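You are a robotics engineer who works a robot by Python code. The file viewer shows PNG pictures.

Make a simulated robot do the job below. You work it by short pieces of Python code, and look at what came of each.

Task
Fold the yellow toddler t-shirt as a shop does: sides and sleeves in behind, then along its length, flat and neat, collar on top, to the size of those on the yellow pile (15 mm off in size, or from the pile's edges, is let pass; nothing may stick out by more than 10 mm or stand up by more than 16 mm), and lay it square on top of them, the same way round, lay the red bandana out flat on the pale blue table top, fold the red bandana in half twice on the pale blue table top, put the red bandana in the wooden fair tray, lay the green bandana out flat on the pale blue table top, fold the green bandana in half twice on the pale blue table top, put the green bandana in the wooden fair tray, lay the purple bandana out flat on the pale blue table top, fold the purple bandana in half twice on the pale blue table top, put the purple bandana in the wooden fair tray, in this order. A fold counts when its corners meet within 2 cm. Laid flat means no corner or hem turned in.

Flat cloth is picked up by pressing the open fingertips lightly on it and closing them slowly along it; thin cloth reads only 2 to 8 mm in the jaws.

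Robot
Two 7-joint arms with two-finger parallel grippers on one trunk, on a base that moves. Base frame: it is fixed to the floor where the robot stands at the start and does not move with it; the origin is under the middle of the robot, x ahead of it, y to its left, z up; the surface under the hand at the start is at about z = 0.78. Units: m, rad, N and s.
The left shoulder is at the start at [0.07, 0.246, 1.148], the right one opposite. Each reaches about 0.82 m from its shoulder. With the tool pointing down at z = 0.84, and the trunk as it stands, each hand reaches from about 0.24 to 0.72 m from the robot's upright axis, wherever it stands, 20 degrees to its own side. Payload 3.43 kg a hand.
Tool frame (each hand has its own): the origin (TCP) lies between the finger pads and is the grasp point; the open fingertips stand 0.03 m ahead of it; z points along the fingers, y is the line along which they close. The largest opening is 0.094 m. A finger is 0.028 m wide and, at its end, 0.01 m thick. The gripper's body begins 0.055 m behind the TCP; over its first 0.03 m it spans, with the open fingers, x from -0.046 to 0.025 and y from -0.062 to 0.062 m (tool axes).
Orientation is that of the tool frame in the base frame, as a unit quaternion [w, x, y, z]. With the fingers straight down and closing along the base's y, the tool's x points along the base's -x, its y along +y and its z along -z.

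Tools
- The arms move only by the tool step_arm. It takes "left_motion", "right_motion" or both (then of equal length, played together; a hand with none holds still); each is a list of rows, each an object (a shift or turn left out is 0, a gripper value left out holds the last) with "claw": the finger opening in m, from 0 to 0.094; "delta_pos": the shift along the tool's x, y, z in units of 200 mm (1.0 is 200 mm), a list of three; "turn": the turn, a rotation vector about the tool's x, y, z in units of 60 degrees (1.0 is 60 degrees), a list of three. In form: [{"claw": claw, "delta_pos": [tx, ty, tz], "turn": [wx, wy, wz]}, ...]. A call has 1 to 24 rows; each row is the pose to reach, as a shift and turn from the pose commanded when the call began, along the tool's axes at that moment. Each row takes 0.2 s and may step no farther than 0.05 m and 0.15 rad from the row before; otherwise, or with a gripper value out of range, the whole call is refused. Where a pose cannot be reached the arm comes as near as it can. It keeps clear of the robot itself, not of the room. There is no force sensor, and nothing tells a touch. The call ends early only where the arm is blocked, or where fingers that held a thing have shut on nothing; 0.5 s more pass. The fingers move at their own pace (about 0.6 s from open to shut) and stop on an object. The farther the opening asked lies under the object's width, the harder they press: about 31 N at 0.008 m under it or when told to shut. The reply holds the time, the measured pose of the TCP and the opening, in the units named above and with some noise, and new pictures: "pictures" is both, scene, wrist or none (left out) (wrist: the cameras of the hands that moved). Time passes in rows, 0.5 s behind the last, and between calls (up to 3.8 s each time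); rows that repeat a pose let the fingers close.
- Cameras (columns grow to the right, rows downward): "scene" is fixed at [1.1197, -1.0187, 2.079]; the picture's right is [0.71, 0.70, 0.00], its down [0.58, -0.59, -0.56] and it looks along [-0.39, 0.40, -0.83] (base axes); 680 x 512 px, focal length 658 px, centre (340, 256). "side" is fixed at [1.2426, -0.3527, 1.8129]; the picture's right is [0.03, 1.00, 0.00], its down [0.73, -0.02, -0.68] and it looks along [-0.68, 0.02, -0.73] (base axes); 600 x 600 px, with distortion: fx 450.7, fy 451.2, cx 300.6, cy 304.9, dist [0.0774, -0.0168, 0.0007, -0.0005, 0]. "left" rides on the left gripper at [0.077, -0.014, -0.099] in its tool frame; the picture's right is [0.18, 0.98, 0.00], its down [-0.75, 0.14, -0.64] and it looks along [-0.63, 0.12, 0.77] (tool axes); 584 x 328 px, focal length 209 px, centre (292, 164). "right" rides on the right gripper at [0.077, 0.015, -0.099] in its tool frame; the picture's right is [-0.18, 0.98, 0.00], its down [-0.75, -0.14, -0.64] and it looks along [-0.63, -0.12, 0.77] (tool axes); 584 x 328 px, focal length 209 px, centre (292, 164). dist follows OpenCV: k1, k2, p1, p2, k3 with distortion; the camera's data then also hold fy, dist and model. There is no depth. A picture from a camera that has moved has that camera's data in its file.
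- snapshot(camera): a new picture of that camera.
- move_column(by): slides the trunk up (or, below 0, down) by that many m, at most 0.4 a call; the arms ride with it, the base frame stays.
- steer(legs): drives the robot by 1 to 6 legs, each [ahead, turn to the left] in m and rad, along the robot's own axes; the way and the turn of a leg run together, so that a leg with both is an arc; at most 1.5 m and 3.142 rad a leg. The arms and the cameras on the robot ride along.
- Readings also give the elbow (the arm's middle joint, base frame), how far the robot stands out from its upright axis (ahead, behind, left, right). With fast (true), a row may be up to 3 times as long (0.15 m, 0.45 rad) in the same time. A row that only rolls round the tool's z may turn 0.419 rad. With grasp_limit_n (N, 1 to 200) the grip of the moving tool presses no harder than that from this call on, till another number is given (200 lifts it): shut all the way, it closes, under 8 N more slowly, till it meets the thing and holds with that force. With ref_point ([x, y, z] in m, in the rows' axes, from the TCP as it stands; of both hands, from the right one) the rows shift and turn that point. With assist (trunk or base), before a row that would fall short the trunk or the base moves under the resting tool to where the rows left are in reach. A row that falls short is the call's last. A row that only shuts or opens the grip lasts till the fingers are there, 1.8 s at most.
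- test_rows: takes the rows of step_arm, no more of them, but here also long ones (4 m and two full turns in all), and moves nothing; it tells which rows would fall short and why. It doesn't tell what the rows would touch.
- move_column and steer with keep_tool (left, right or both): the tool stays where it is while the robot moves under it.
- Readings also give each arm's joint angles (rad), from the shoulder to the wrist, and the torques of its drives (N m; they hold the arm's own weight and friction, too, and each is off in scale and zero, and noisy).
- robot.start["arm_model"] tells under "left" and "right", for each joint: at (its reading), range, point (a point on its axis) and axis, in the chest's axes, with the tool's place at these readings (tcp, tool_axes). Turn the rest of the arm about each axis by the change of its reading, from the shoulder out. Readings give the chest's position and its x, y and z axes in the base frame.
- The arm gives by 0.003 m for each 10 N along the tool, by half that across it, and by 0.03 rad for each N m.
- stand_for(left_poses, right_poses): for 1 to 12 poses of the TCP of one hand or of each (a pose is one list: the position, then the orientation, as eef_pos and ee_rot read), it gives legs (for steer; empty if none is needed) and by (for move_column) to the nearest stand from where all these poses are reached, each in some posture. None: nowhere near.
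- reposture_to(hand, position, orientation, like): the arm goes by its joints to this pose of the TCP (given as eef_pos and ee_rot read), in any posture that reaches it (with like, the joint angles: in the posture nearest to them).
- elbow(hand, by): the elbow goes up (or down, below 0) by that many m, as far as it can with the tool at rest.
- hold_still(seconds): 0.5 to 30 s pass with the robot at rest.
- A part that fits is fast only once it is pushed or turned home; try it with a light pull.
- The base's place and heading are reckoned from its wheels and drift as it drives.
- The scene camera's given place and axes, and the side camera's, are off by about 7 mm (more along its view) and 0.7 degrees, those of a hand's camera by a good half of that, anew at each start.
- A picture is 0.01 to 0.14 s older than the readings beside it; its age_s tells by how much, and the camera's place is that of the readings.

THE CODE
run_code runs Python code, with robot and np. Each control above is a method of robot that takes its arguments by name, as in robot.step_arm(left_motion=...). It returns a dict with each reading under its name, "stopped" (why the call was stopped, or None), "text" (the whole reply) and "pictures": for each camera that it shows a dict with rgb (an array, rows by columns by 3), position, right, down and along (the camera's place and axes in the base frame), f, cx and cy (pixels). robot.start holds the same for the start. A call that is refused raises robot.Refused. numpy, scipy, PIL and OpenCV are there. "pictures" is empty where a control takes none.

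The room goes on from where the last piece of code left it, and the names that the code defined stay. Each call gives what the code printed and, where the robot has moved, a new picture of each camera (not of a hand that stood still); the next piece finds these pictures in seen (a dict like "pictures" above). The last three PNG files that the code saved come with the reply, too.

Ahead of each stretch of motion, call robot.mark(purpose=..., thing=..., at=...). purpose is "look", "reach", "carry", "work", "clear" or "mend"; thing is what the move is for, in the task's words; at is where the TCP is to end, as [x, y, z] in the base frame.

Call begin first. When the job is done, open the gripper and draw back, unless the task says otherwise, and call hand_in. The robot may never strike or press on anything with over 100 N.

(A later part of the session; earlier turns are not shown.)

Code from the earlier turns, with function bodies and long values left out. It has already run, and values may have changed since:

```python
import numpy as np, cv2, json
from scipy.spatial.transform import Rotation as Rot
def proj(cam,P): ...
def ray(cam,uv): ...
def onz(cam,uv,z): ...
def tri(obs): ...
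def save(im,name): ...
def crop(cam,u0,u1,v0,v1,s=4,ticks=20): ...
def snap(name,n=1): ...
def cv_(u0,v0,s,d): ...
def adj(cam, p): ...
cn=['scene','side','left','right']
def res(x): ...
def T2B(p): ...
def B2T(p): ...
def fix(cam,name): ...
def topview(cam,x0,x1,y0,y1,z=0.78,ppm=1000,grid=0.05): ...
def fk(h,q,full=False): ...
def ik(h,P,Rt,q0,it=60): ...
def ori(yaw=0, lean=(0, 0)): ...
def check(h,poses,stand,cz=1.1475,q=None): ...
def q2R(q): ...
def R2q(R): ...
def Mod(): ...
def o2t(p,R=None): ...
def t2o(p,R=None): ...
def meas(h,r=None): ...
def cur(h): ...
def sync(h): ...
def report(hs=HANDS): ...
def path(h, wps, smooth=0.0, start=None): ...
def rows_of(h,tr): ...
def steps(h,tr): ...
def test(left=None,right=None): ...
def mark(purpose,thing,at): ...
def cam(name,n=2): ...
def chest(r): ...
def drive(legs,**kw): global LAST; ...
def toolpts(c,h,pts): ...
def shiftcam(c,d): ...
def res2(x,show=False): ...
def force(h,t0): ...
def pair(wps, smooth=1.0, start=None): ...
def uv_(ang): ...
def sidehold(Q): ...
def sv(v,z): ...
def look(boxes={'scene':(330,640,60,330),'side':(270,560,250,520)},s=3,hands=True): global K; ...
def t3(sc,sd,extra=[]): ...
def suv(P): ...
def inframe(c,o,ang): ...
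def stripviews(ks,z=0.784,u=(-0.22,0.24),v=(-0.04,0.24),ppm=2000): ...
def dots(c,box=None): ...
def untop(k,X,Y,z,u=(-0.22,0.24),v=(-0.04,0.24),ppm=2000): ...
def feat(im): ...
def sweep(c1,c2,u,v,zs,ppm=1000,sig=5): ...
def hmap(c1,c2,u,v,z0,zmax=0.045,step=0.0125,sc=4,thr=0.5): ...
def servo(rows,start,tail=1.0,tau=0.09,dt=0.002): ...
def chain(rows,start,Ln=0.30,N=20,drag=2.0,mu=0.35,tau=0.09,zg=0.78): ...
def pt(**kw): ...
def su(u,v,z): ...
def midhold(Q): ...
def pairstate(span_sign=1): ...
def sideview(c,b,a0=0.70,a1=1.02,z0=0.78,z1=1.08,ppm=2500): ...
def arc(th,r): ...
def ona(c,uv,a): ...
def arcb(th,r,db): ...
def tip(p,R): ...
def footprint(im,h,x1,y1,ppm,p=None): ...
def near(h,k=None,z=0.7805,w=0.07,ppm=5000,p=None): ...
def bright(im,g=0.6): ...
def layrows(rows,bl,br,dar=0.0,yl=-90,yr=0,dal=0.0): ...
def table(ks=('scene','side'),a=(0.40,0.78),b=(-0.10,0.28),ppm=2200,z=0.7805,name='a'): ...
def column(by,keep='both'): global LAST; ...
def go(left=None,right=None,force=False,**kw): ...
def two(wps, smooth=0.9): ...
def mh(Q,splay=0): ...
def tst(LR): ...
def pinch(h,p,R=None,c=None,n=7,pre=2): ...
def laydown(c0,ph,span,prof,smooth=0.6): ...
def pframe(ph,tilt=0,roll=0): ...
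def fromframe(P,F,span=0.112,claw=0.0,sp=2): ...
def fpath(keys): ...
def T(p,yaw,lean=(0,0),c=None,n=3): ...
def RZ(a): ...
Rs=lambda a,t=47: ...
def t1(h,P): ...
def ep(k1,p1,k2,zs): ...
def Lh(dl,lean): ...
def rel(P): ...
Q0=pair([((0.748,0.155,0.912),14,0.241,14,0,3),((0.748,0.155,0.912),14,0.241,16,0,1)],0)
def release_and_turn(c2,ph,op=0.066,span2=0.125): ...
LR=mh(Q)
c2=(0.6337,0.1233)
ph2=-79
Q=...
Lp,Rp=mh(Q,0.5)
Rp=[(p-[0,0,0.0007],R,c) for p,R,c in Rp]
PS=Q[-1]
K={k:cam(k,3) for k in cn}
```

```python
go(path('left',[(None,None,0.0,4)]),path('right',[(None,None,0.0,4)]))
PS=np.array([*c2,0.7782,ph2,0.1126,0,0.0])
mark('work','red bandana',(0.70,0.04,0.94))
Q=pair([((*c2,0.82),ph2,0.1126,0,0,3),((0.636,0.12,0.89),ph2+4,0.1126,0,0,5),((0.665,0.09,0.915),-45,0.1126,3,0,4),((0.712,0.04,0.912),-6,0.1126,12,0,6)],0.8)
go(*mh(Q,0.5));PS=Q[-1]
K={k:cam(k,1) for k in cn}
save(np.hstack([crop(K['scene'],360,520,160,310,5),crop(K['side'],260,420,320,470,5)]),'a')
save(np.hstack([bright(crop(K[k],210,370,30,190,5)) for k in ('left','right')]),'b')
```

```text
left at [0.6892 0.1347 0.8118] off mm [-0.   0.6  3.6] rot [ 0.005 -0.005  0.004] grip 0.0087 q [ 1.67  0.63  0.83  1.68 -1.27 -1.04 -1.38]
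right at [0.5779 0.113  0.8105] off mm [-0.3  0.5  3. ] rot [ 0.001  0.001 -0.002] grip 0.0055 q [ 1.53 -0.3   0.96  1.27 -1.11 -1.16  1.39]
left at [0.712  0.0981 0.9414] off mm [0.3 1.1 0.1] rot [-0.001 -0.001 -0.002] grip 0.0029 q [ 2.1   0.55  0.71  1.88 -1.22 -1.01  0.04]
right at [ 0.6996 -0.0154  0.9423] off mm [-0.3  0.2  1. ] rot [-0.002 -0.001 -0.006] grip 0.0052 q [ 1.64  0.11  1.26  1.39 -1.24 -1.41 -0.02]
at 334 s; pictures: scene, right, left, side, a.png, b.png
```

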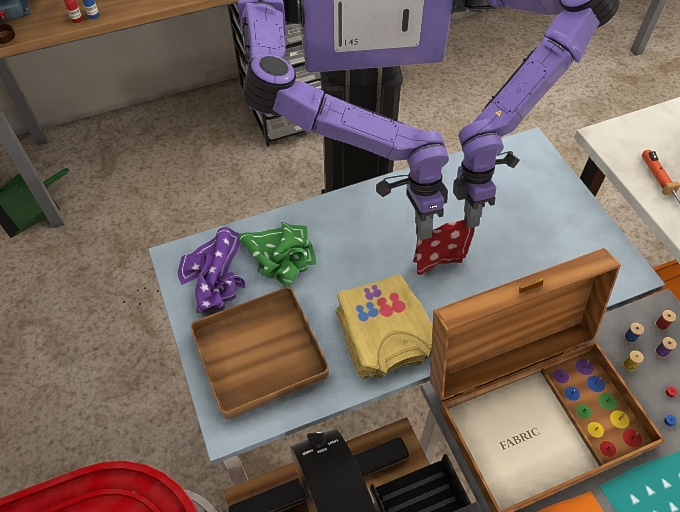

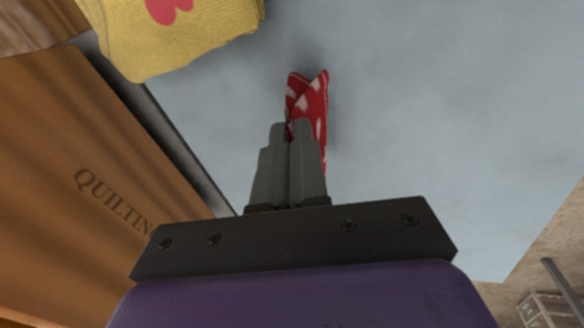

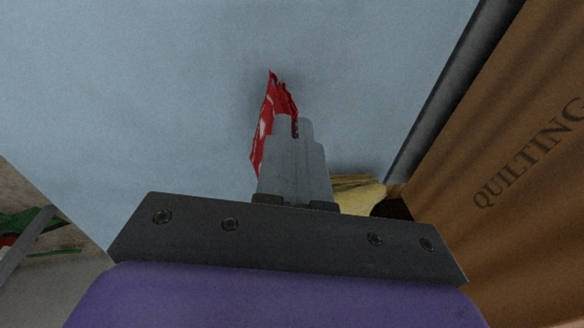

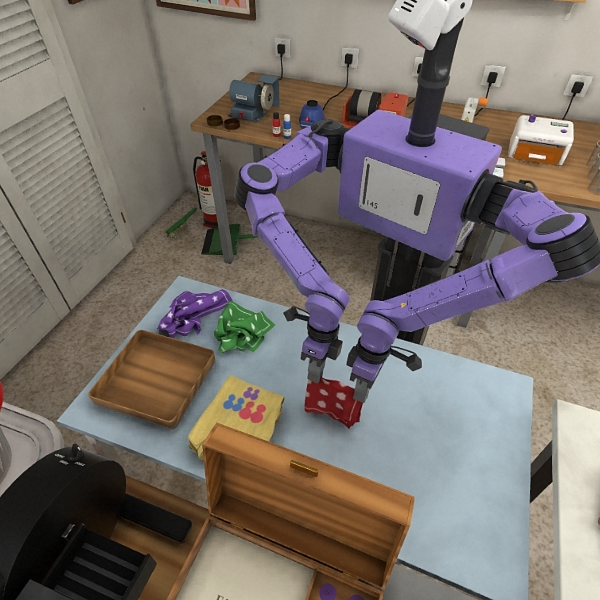

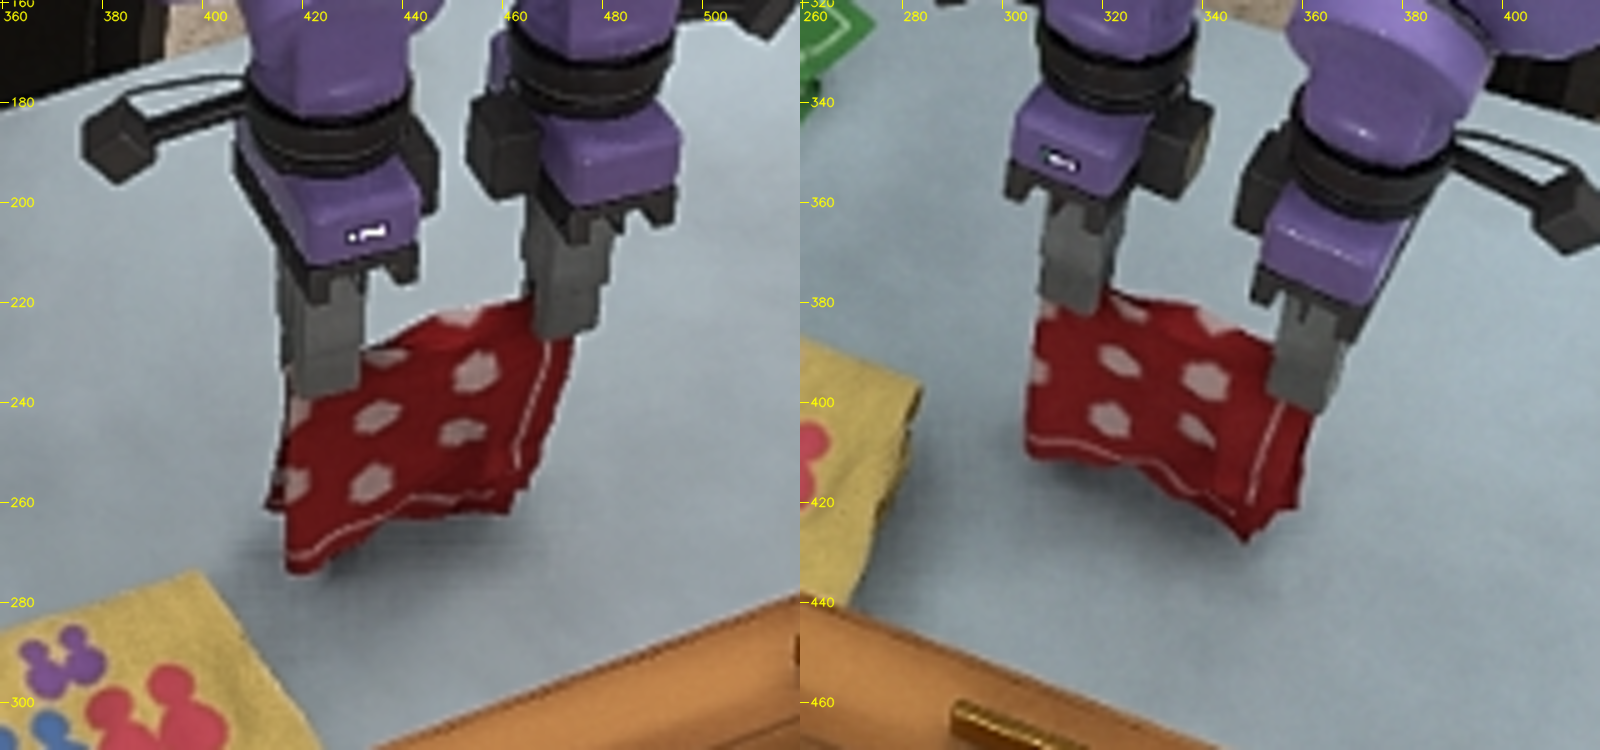

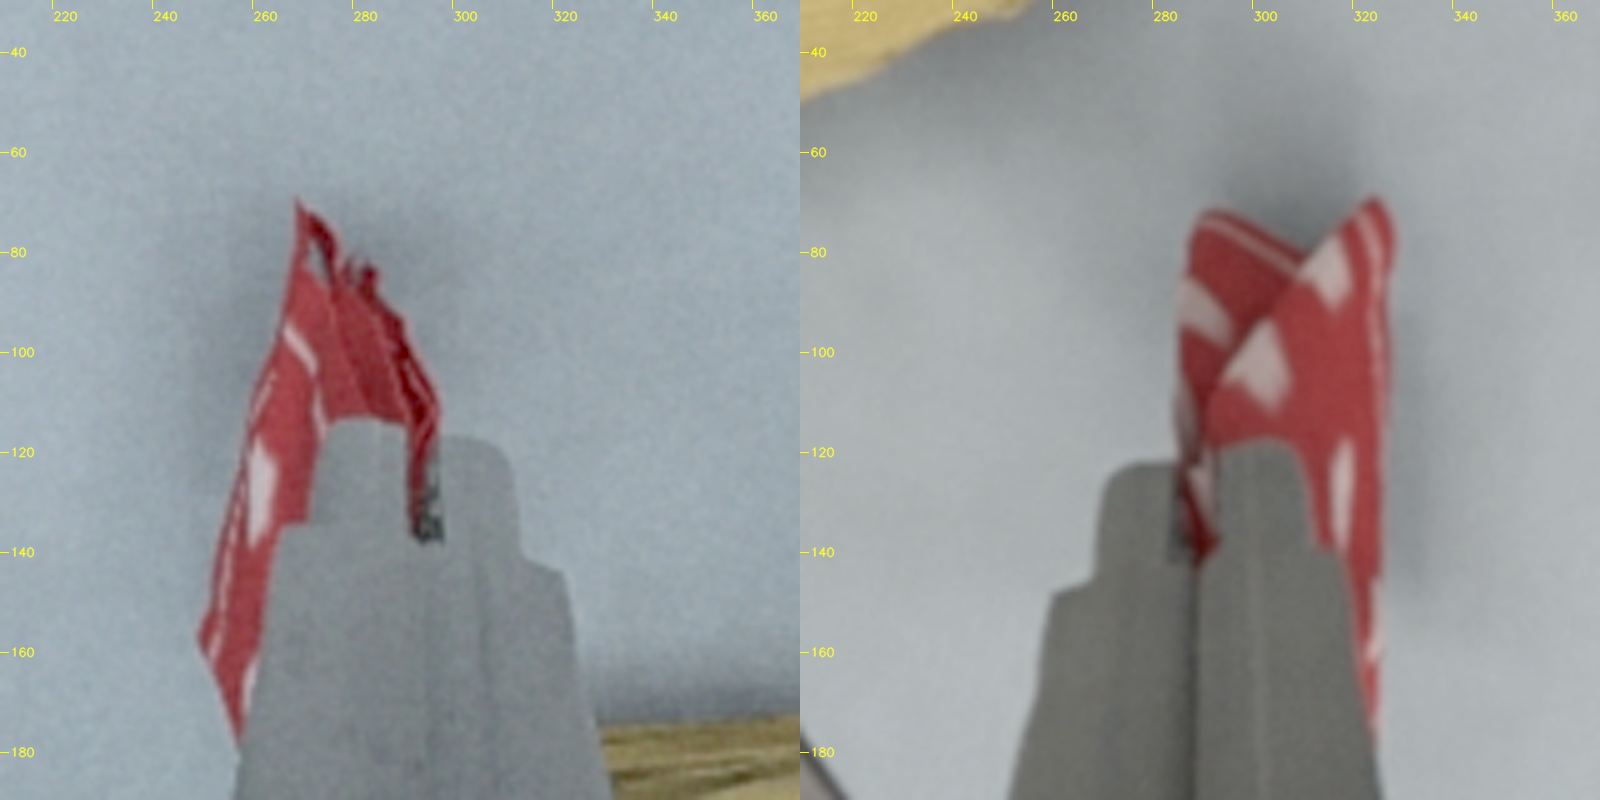

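```python
print(PS)
print(cn)
report()
```

```text
[ 0.712   0.04    0.912  -6.      0.1126 12.      0.    ]
['scene', 'side', 'left', 'right']
left at [0.712  0.0981 0.9414] off mm [0.3 1.1 0.1] rot [-0.001 -0.001 -0.002] grip 0.0029 q [ 2.1   0.55  0.71  1.88 -1.22 -1.01  0.04]
right at [ 0.6996 -0.0154  0.9423] off mm [-0.3  0.2  1. ] rot [-0.002 -0.001 -0.006] grip 0.0052 q [ 1.64  0.11  1.26  1.39 -1.24 -1.41 -0.02]
at 334 s; pictures: none, as the robot has not moved
```

```python
K={k:cam(k,3) for k in cn}
save(np.vstack([crop(K['left'],0,584,0,328,2),crop(K['right'],0,584,0,328,2)]),'a')
for k in('scene','side'): print(k,proj(K[k],[0.712,0.04,0.85]))
u0,v0=proj(K['side'],[0.712,0.04,0.85]);u1,v1=proj(K['scene'],[0.712,0.04,0.85])
save(np.hstack([crop(K['side'],int(u0)-70,int(u0)+70,int(v0)-70,int(v0)+70,6),crop(K['scene'],int(u1)-70,int(u1)+70,int(v1)-70,int(v1)+70,6)]),'b')
```

```text
scene [443.68135011 246.47873464]
side [334.61950555 401.76951658]
at 334 s; pictures: a.png, b.png
```

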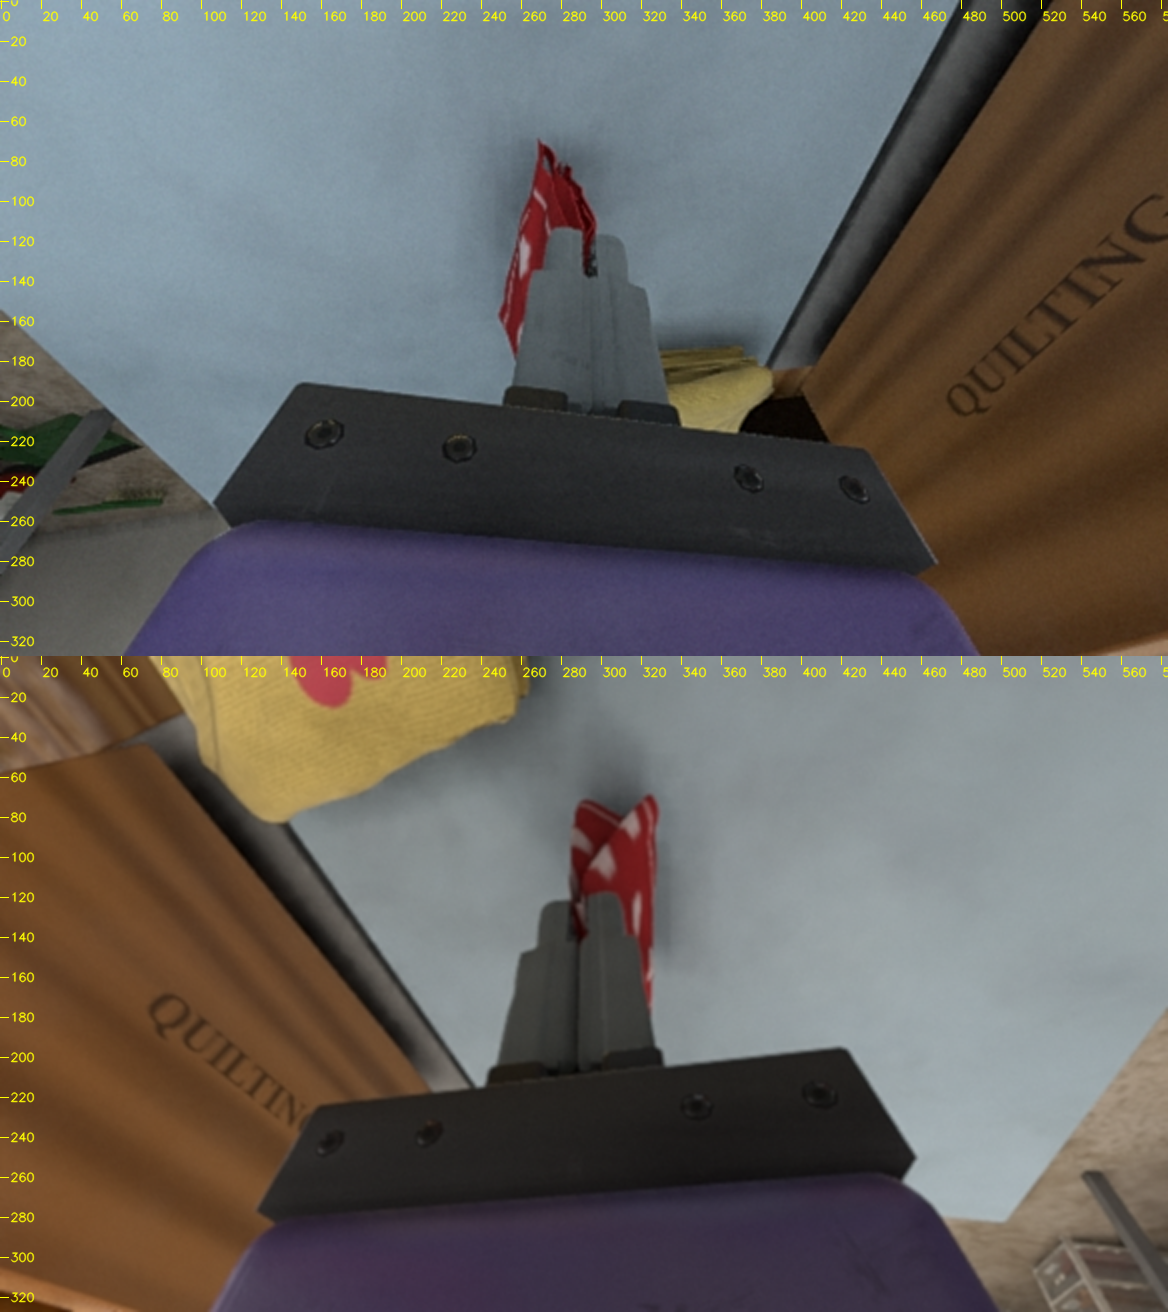

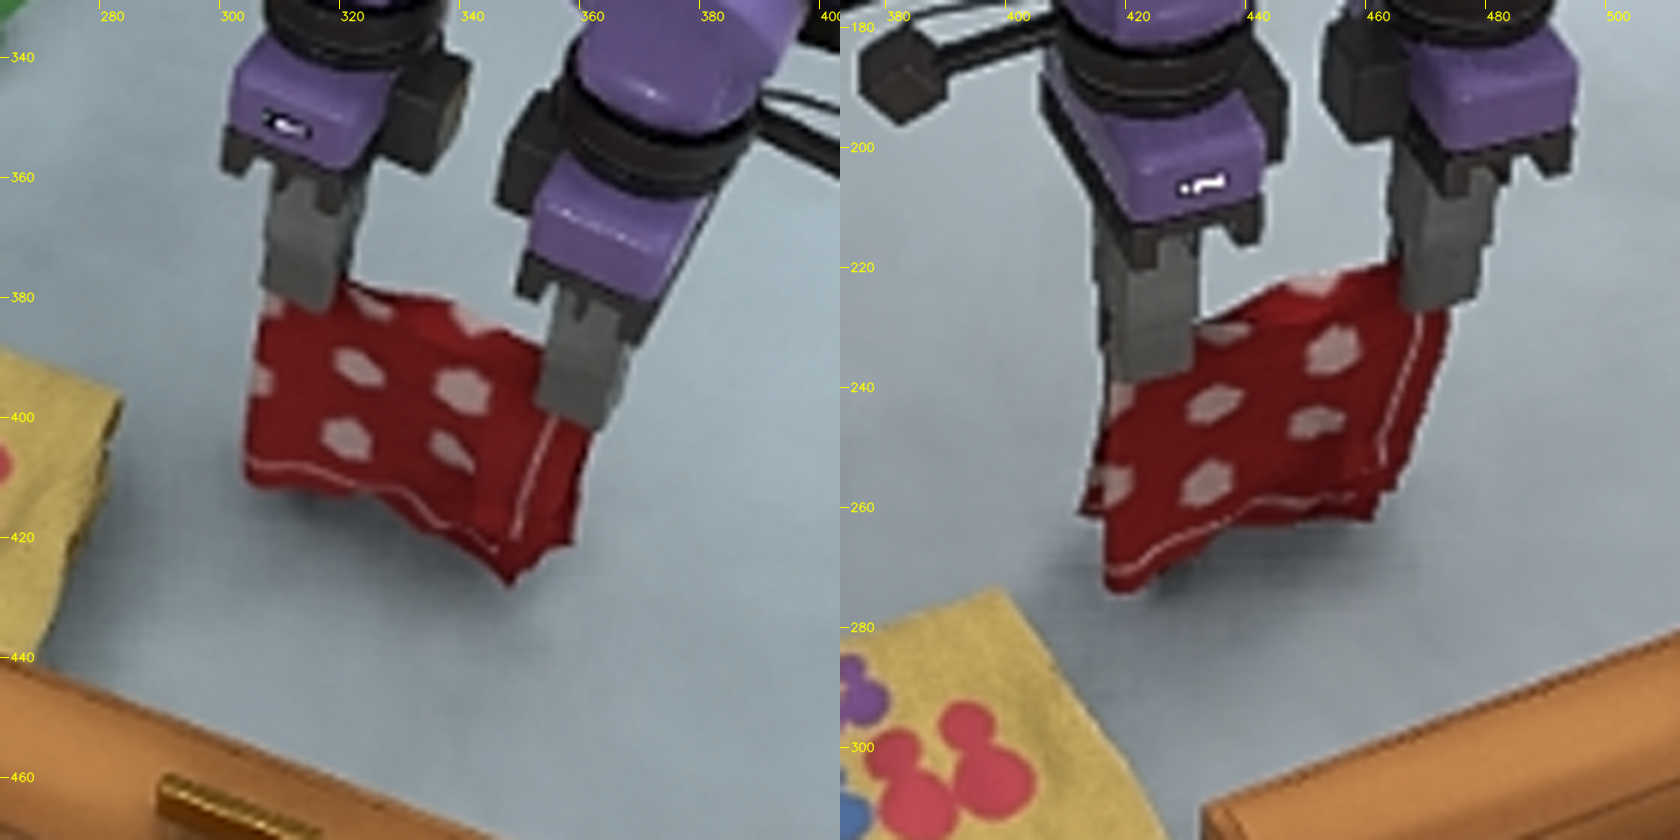

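```python
print(tri([(K['side'],(348.5,427.5)),(K['scene'],(461.5,262))]))
print(tri([(K['side'],(358.5,421)),(K['scene'],(465,257))]))
print(tri([(K['side'],(348.5,427.5)),(K['left'],(282,81))]))
print(tri([(K['side'],(358.5,421)),(K['left'],(269,70))]))
print(tri([(K['side'],(348.5,427.5)),(K['left'],(269,70))]))
print(tri([(K['side'],(358.5,421)),(K['left'],(282,81))]))
K={k:cam(k,8) for k in cn}
save(np.hstack([bright(crop(K['left'],245,310,60,130,12)),bright(crop(K['side'],320,385,375,445,12))]),'a')
```

```text
(array([0.73158276, 0.08581735, 0.78838779]), [array([-0. ,  0.2]), array([-0.1, -0.2])])
(array([0.71181643, 0.10368663, 0.78465338]), [array([-0.9,  3. ]), array([-1. , -2.9])])
(array([0.73401361, 0.0881504 , 0.79169894]), [array([0.7, 0.7]), array([-0.7,  2. ])])
(array([0.71687039, 0.10620989, 0.80797456]), [array([0.4, 0.4]), array([-0.4,  1.3])])
(array([0.72133235, 0.08889224, 0.76537514]), [array([1.6, 1.5]), array([-1.3,  4.3])])
(array([0.72767934, 0.10529611, 0.82955321]), [array([-0.3, -0.3]), array([ 0.4, -1.1])])
at 334 s; pictures: a.png
```

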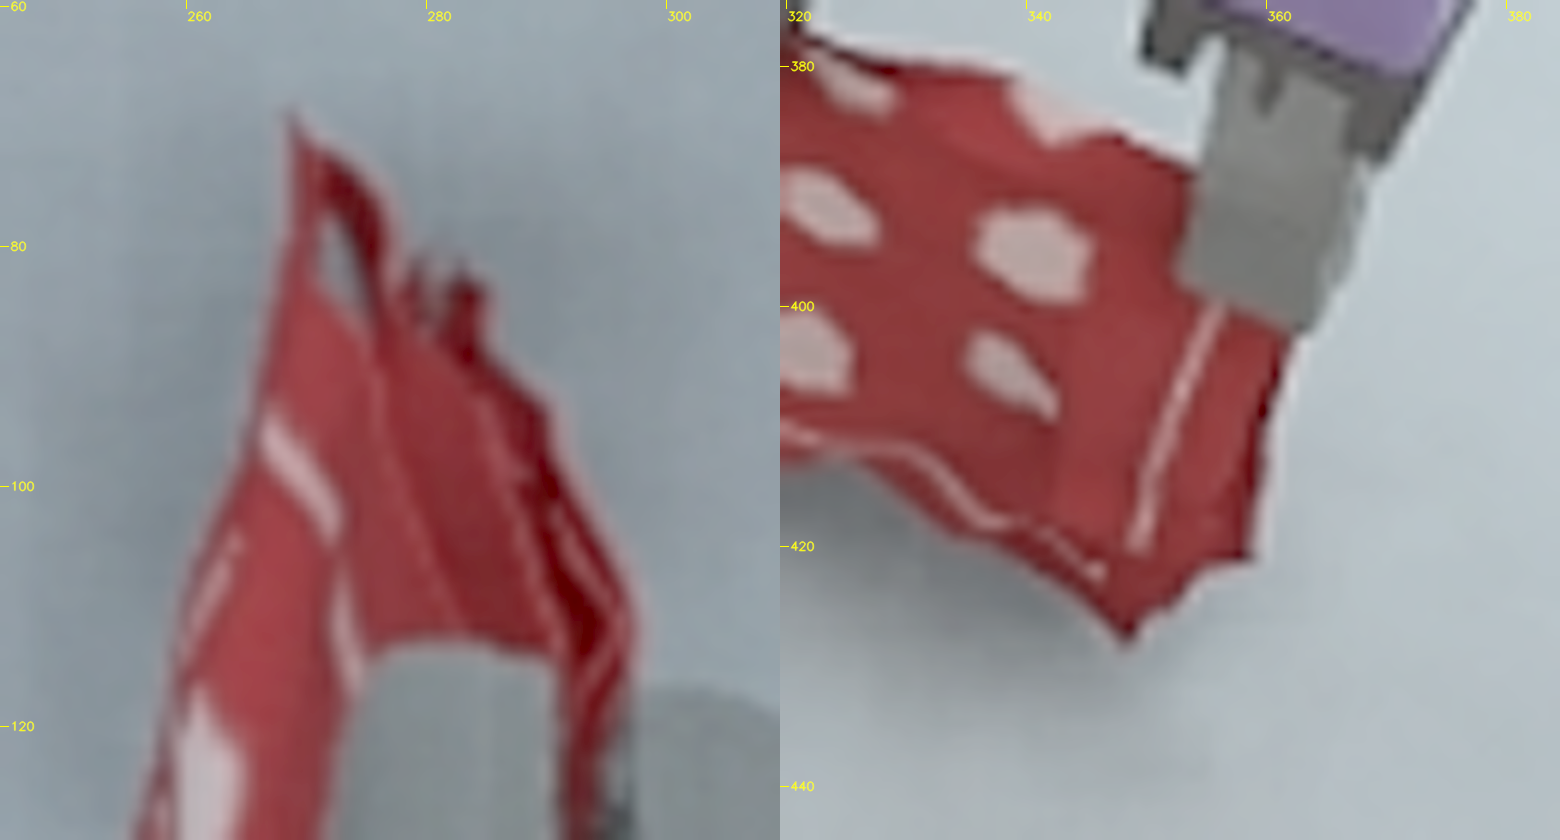

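```python
Q=laydown((0.712,0.04),-6,0.1126,[(0.036,0.897,21,0,1),(0.074,0.876,29,0,1),(0.12,0.84,41,0,2),(0.16,0.797,47,0,3)],0)
LR=mh(Q,0.5);print(tst(LR))
mark('work','red bandana',LR[1][-1][0]);go(*LR);PS=Q[-1].copy();report()
K={k:cam(k,3) for k in cn}
table(a=(0.50,0.76),b=(-0.07,0.19),ppm=3000)
save(np.vstack([crop(K['left'],100,484,0,228,3),crop(K['right'],100,484,0,228,3)]),'b')
```

```text
every row is in reach
Traceback (most recent call last):
  File "code138", line 3, in <module>
    mark('work','red bandana',LR[1][-1][0]);go(*LR);PS=Q[-1].copy();report()
                                            ~~^^^^^
  File "code64", line 13, in go
    ok=_go(left,right,**kw)
  File "code8", line 59, in go
    LAST=robot.step_arm(**{h+'_motion':rows_of(h,t[i:i+24]) for h,t in trs.items()},**kw)
Refused: row 1 steps farther than a row can; nothing moved
at 334 s; pictures: scene, side
```

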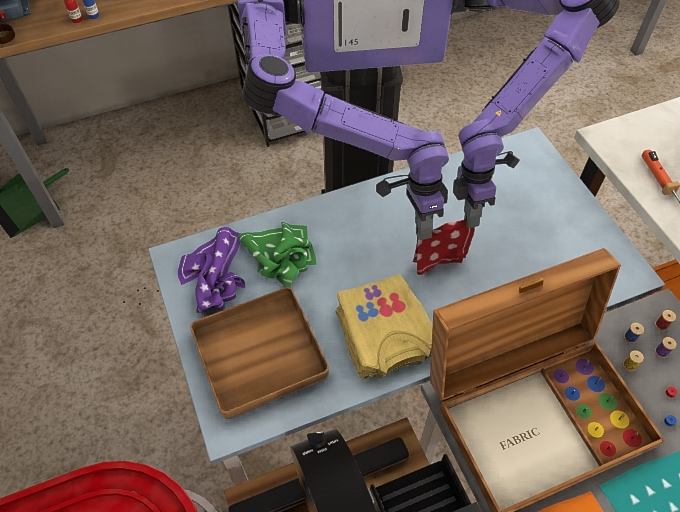

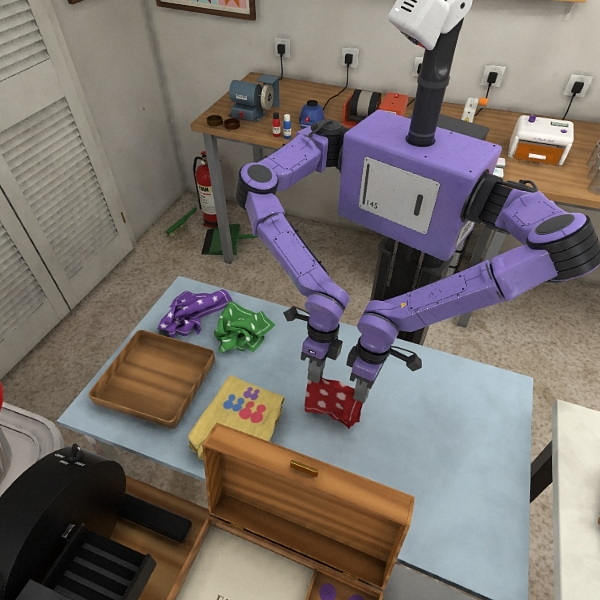

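```python
Q=laydown((0.712,0.04),-6,0.1126,[(0.036,0.897,20,0,1),(0.074,0.876,28,0,1),(0.12,0.84,41,0,2),(0.16,0.797,47,0,3)],0)
LR=mh(Q,0.5);print(tst(LR))
mark('work','red bandana',LR[1][-1][0]);go(*LR);PS=Q[-1].copy();report()
K={k:cam(k,3) for k in cn}
table(a=(0.50,0.76),b=(-0.07,0.19),ppm=3000)
save(np.vstack([crop(K['left'],100,484,0,228,3),crop(K['right'],100,484,0,228,3)]),'b')
```

```text
every row is in reach
left at [0.5375 0.1155 0.8185] off mm [0.5 0.3 1. ] rot [ 0.002  0.003 -0.001] grip 0.0029 q [ 1.61  0.18  0.52  2.27 -2.18 -1.88  1.77]
right at [0.525  0.0035 0.8186] off mm [-0.1  0.8  1.1] rot [-0.003  0.003 -0.006] grip 0.0052 q [ 1.41  0.05  0.84  2.   -2.29 -1.75  1.23]
left at [0.5375 0.1155 0.8185] off mm [0.5 0.3 1. ] rot [ 0.002  0.003 -0.001] grip 0.0029 q [ 1.61  0.18  0.52  2.27 -2.18 -1.88  1.77]
right at [0.525  0.0035 0.8186] off mm [-0.1  0.8  1.1] rot [-0.003  0.003 -0.006] grip 0.0052 q [ 1.41  0.05  0.84  2.   -2.29 -1.75  1.23]
at 336 s; pictures: scene, right, left, side, a.png, b.png
```

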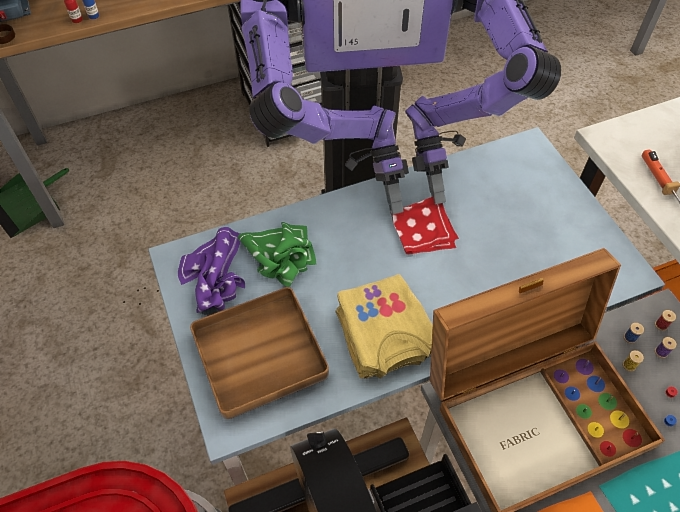

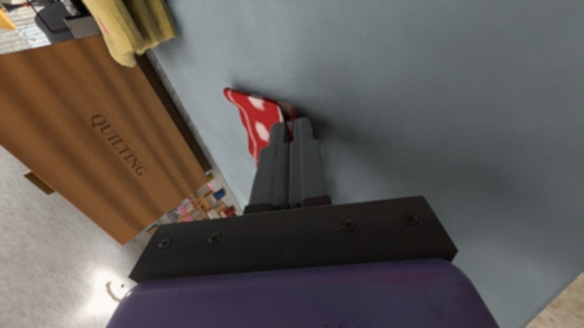

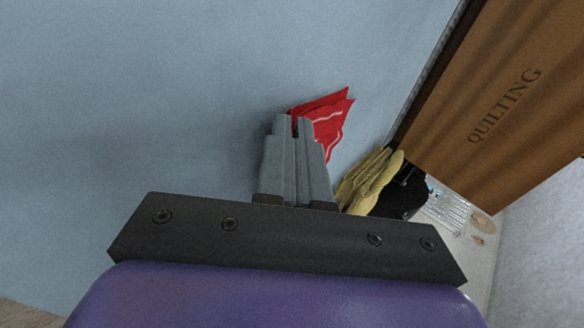

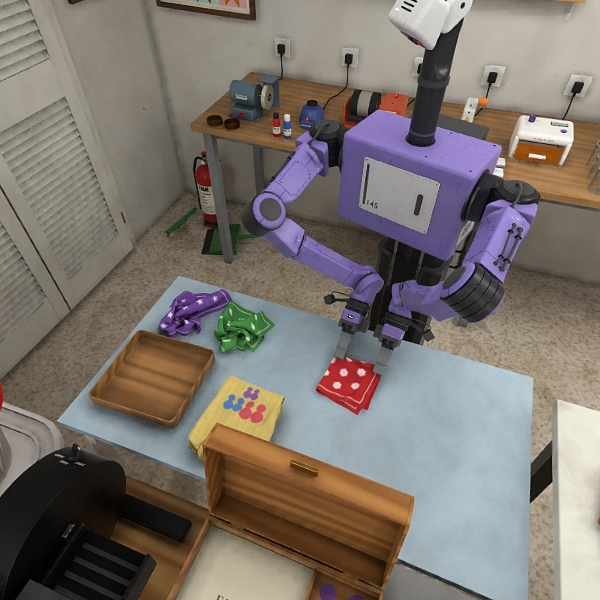

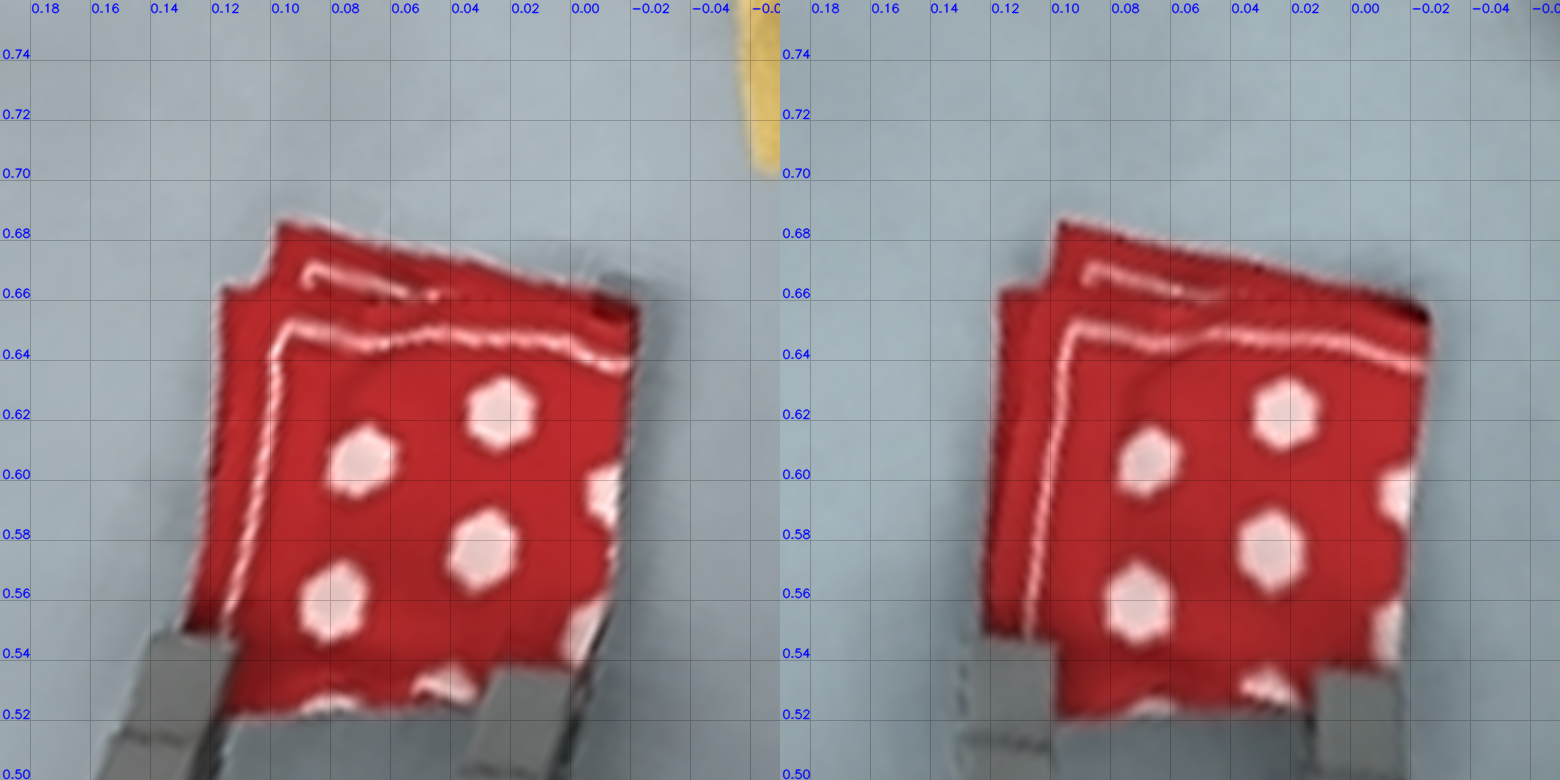

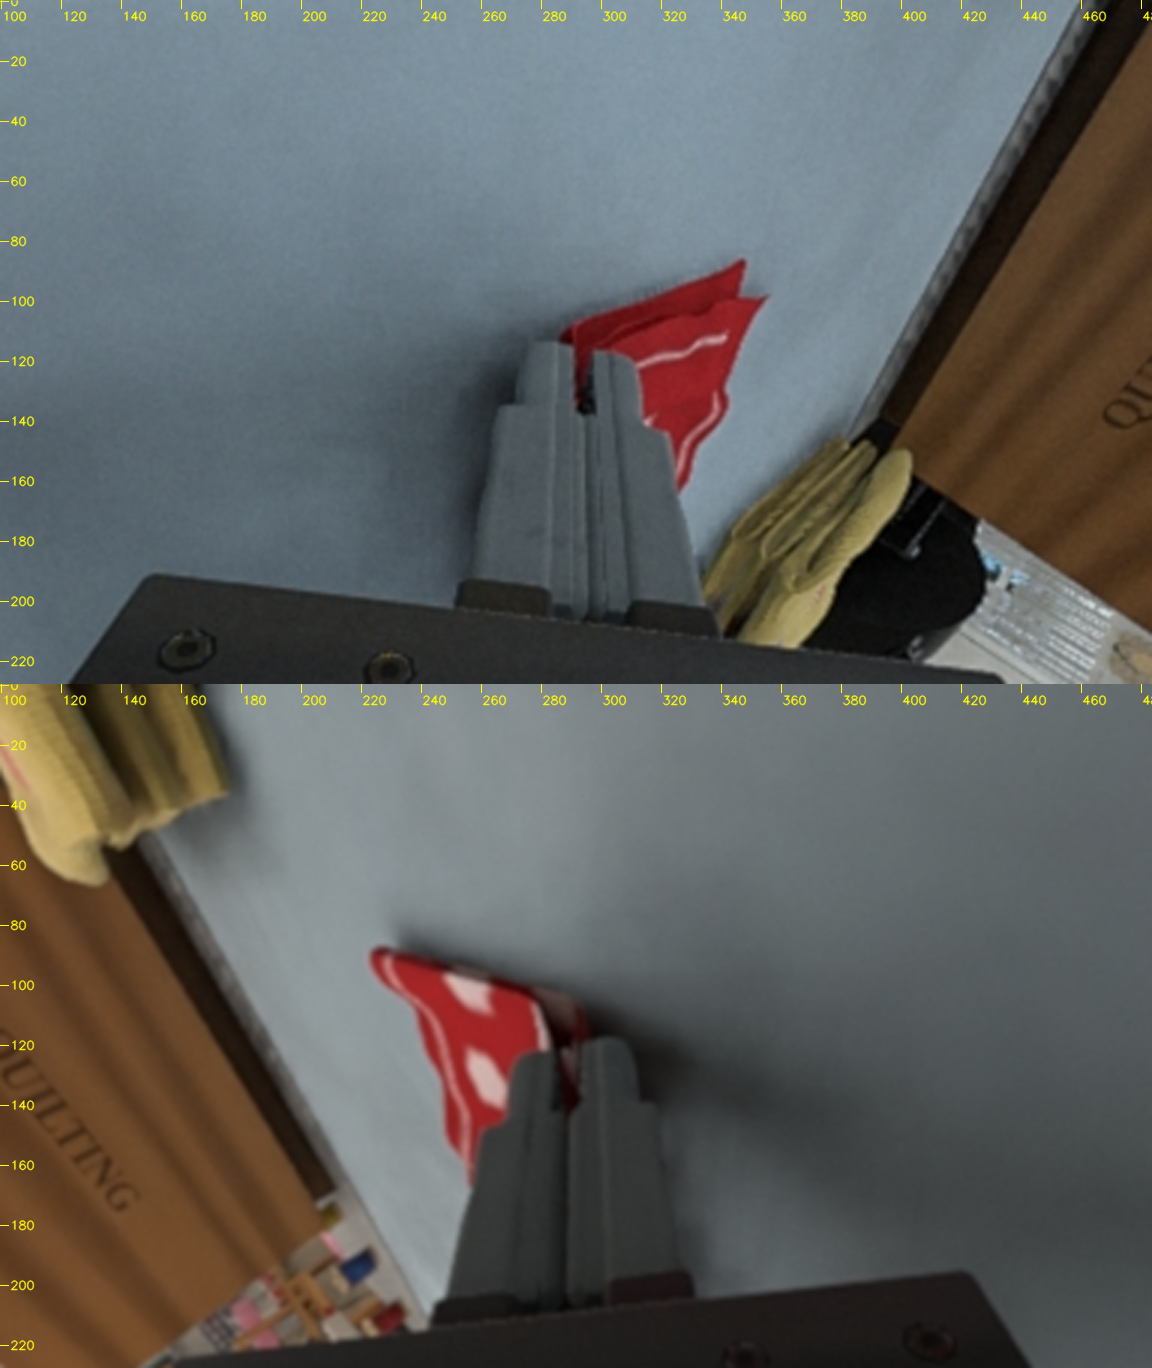

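```python
K={k:cam(k,8) for k in cn}
save(np.hstack([bright(crop(K['left'],280,370,70,160,9)),bright(crop(K['right'],210,300,65,155,9))]),'a')
save(np.hstack([topview(K[k],0.54,0.72,-0.04,0.14,0.784,4200,0.02) for k in('left','side')]),'b')
for uv in[(348,86),(356,98),(345,104)]:print(uv,[onz(K['left'],uv,z).round(4) for z in(0.782,0.786)])
```

```text
(348, 86) [array([0.6595, 0.1182, 0.782 ]), array([0.6513, 0.1217, 0.786 ])]
(356, 98) [array([0.6887, 0.0969, 0.782 ]), array([0.6792, 0.1014, 0.786 ])]
(345, 104) [array([0.6656, 0.0965, 0.782 ]), array([0.657, 0.101, 0.786])]
at 336 s; pictures: a.png, b.png
```

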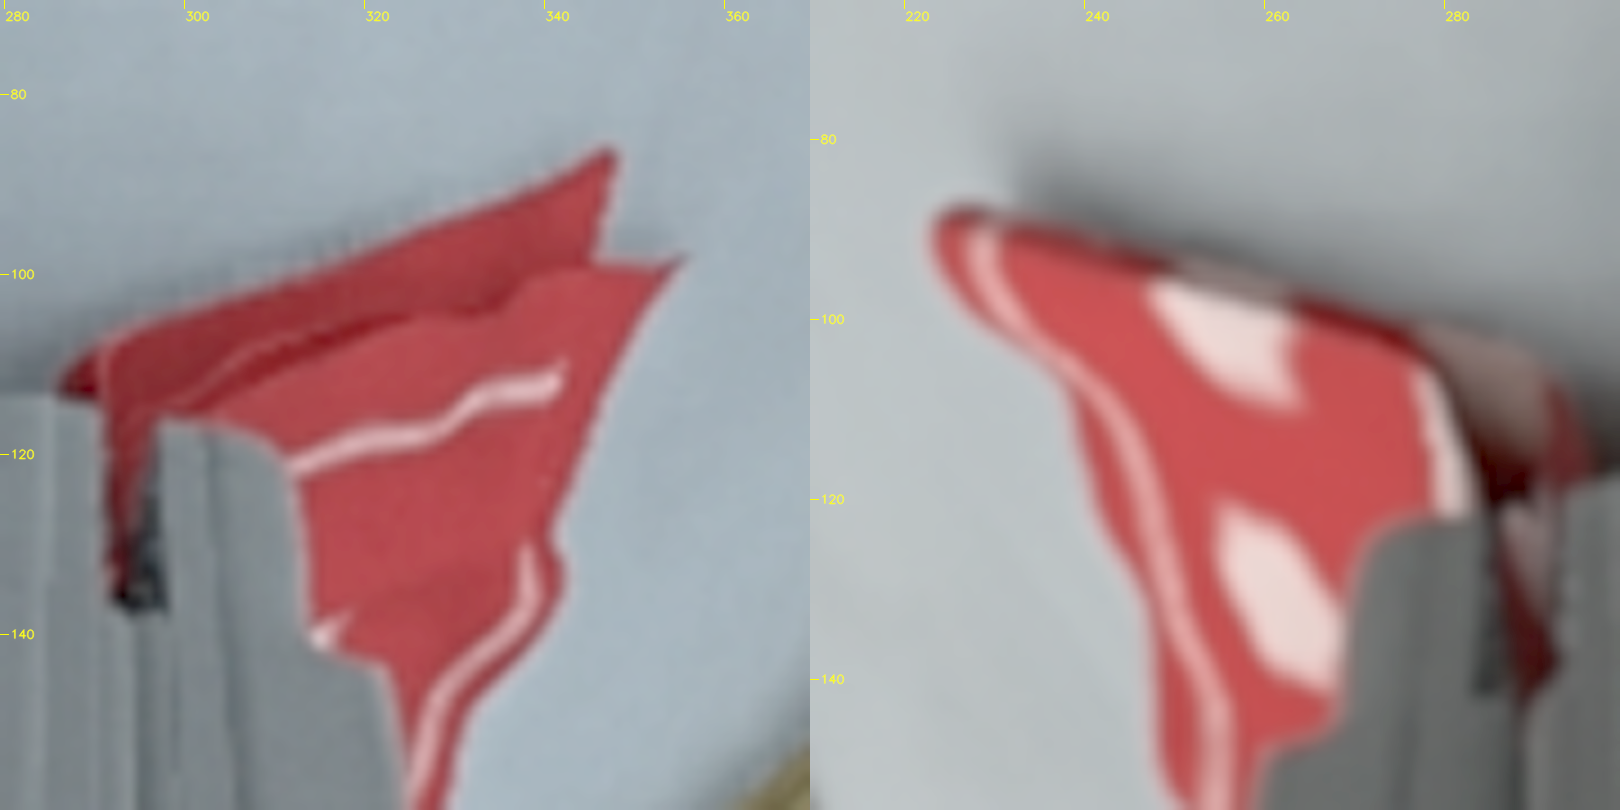

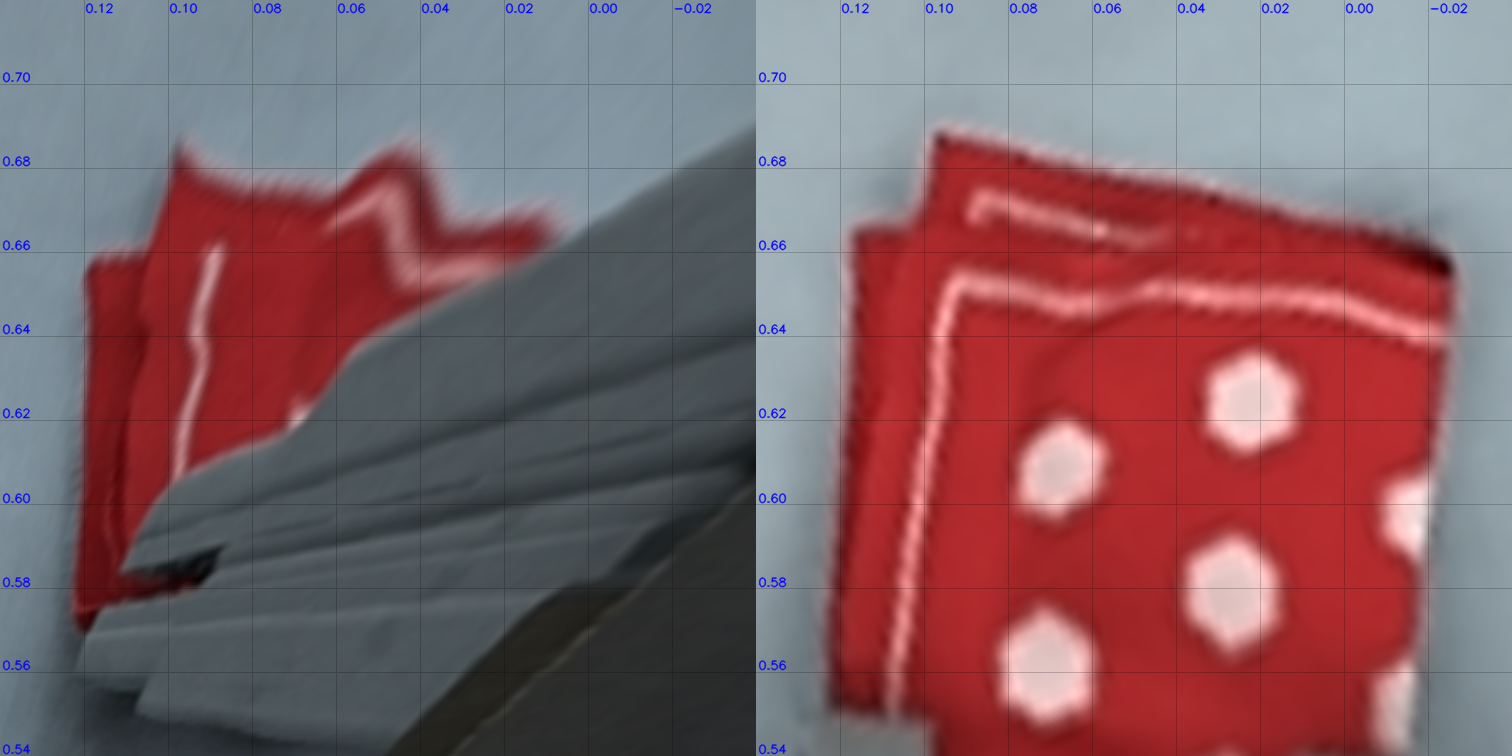

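```python
u,v=uv_(-6);pR=np.array([PS[0],PS[1],0])-v*PS[4]/2
def rp(p,tilt,c,n,ph=-6):
    u,v=uv_(ph);R=Rot.from_rotvec(-v*np.radians(tilt)).as_matrix()@ori(ph+90);return (tip(p,R),R,c,n)
P1=path('right',[rp(pR+[0,0,0.7975],47,0.02,3),rp(pR-0.036*u+[0,0,0.806],46,0.02,3)],0)
P2=path('right',[rp(pR-0.034*u-0.02*v+[0,0,0.835],30,0.024,3),T((0.585,-0.005,0.85),98,(6,0),0.028,4),T((0.642,0.086,0.812),125,(0,0),0.03,5)],0.7,start=P1[-1])
print(t1('right',P1+P2))
mark('mend','red bandana',P2[-1][0]);go(right=P1+P2);report()
K={k:cam(k,4) for k in cn}
save(np.hstack([near('right',z=0.786),near('right','side',z=0.786)]),'a')
save(np.vstack([crop(K['left'],200,484,20,200,4),crop(K['right'],150,434,20,200,4)]),'b')
```

```text
every row is in reach
right at [0.6422 0.0856 0.8427] off mm [ 0.2 -0.4  0.7] rot [ 0.001  0.004 -0.005] grip 0.0293 q [ 1.38 -0.2   1.25  1.08 -1.19 -1.46 -0.71]
left at [0.5371 0.1156 0.8182] off mm [0.2 0.3 0.7] rot [0.003 0.005 0.001] grip 0.0029 q [ 1.61  0.17  0.52  2.27 -2.18 -1.88  1.77]
right at [0.6422 0.0856 0.8427] off mm [ 0.2 -0.4  0.7] rot [ 0.001  0.004 -0.005] grip 0.0293 q [ 1.38 -0.2   1.25  1.08 -1.19 -1.46 -0.71]
at 340 s; pictures: scene, right, side, a.png, b.png
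```

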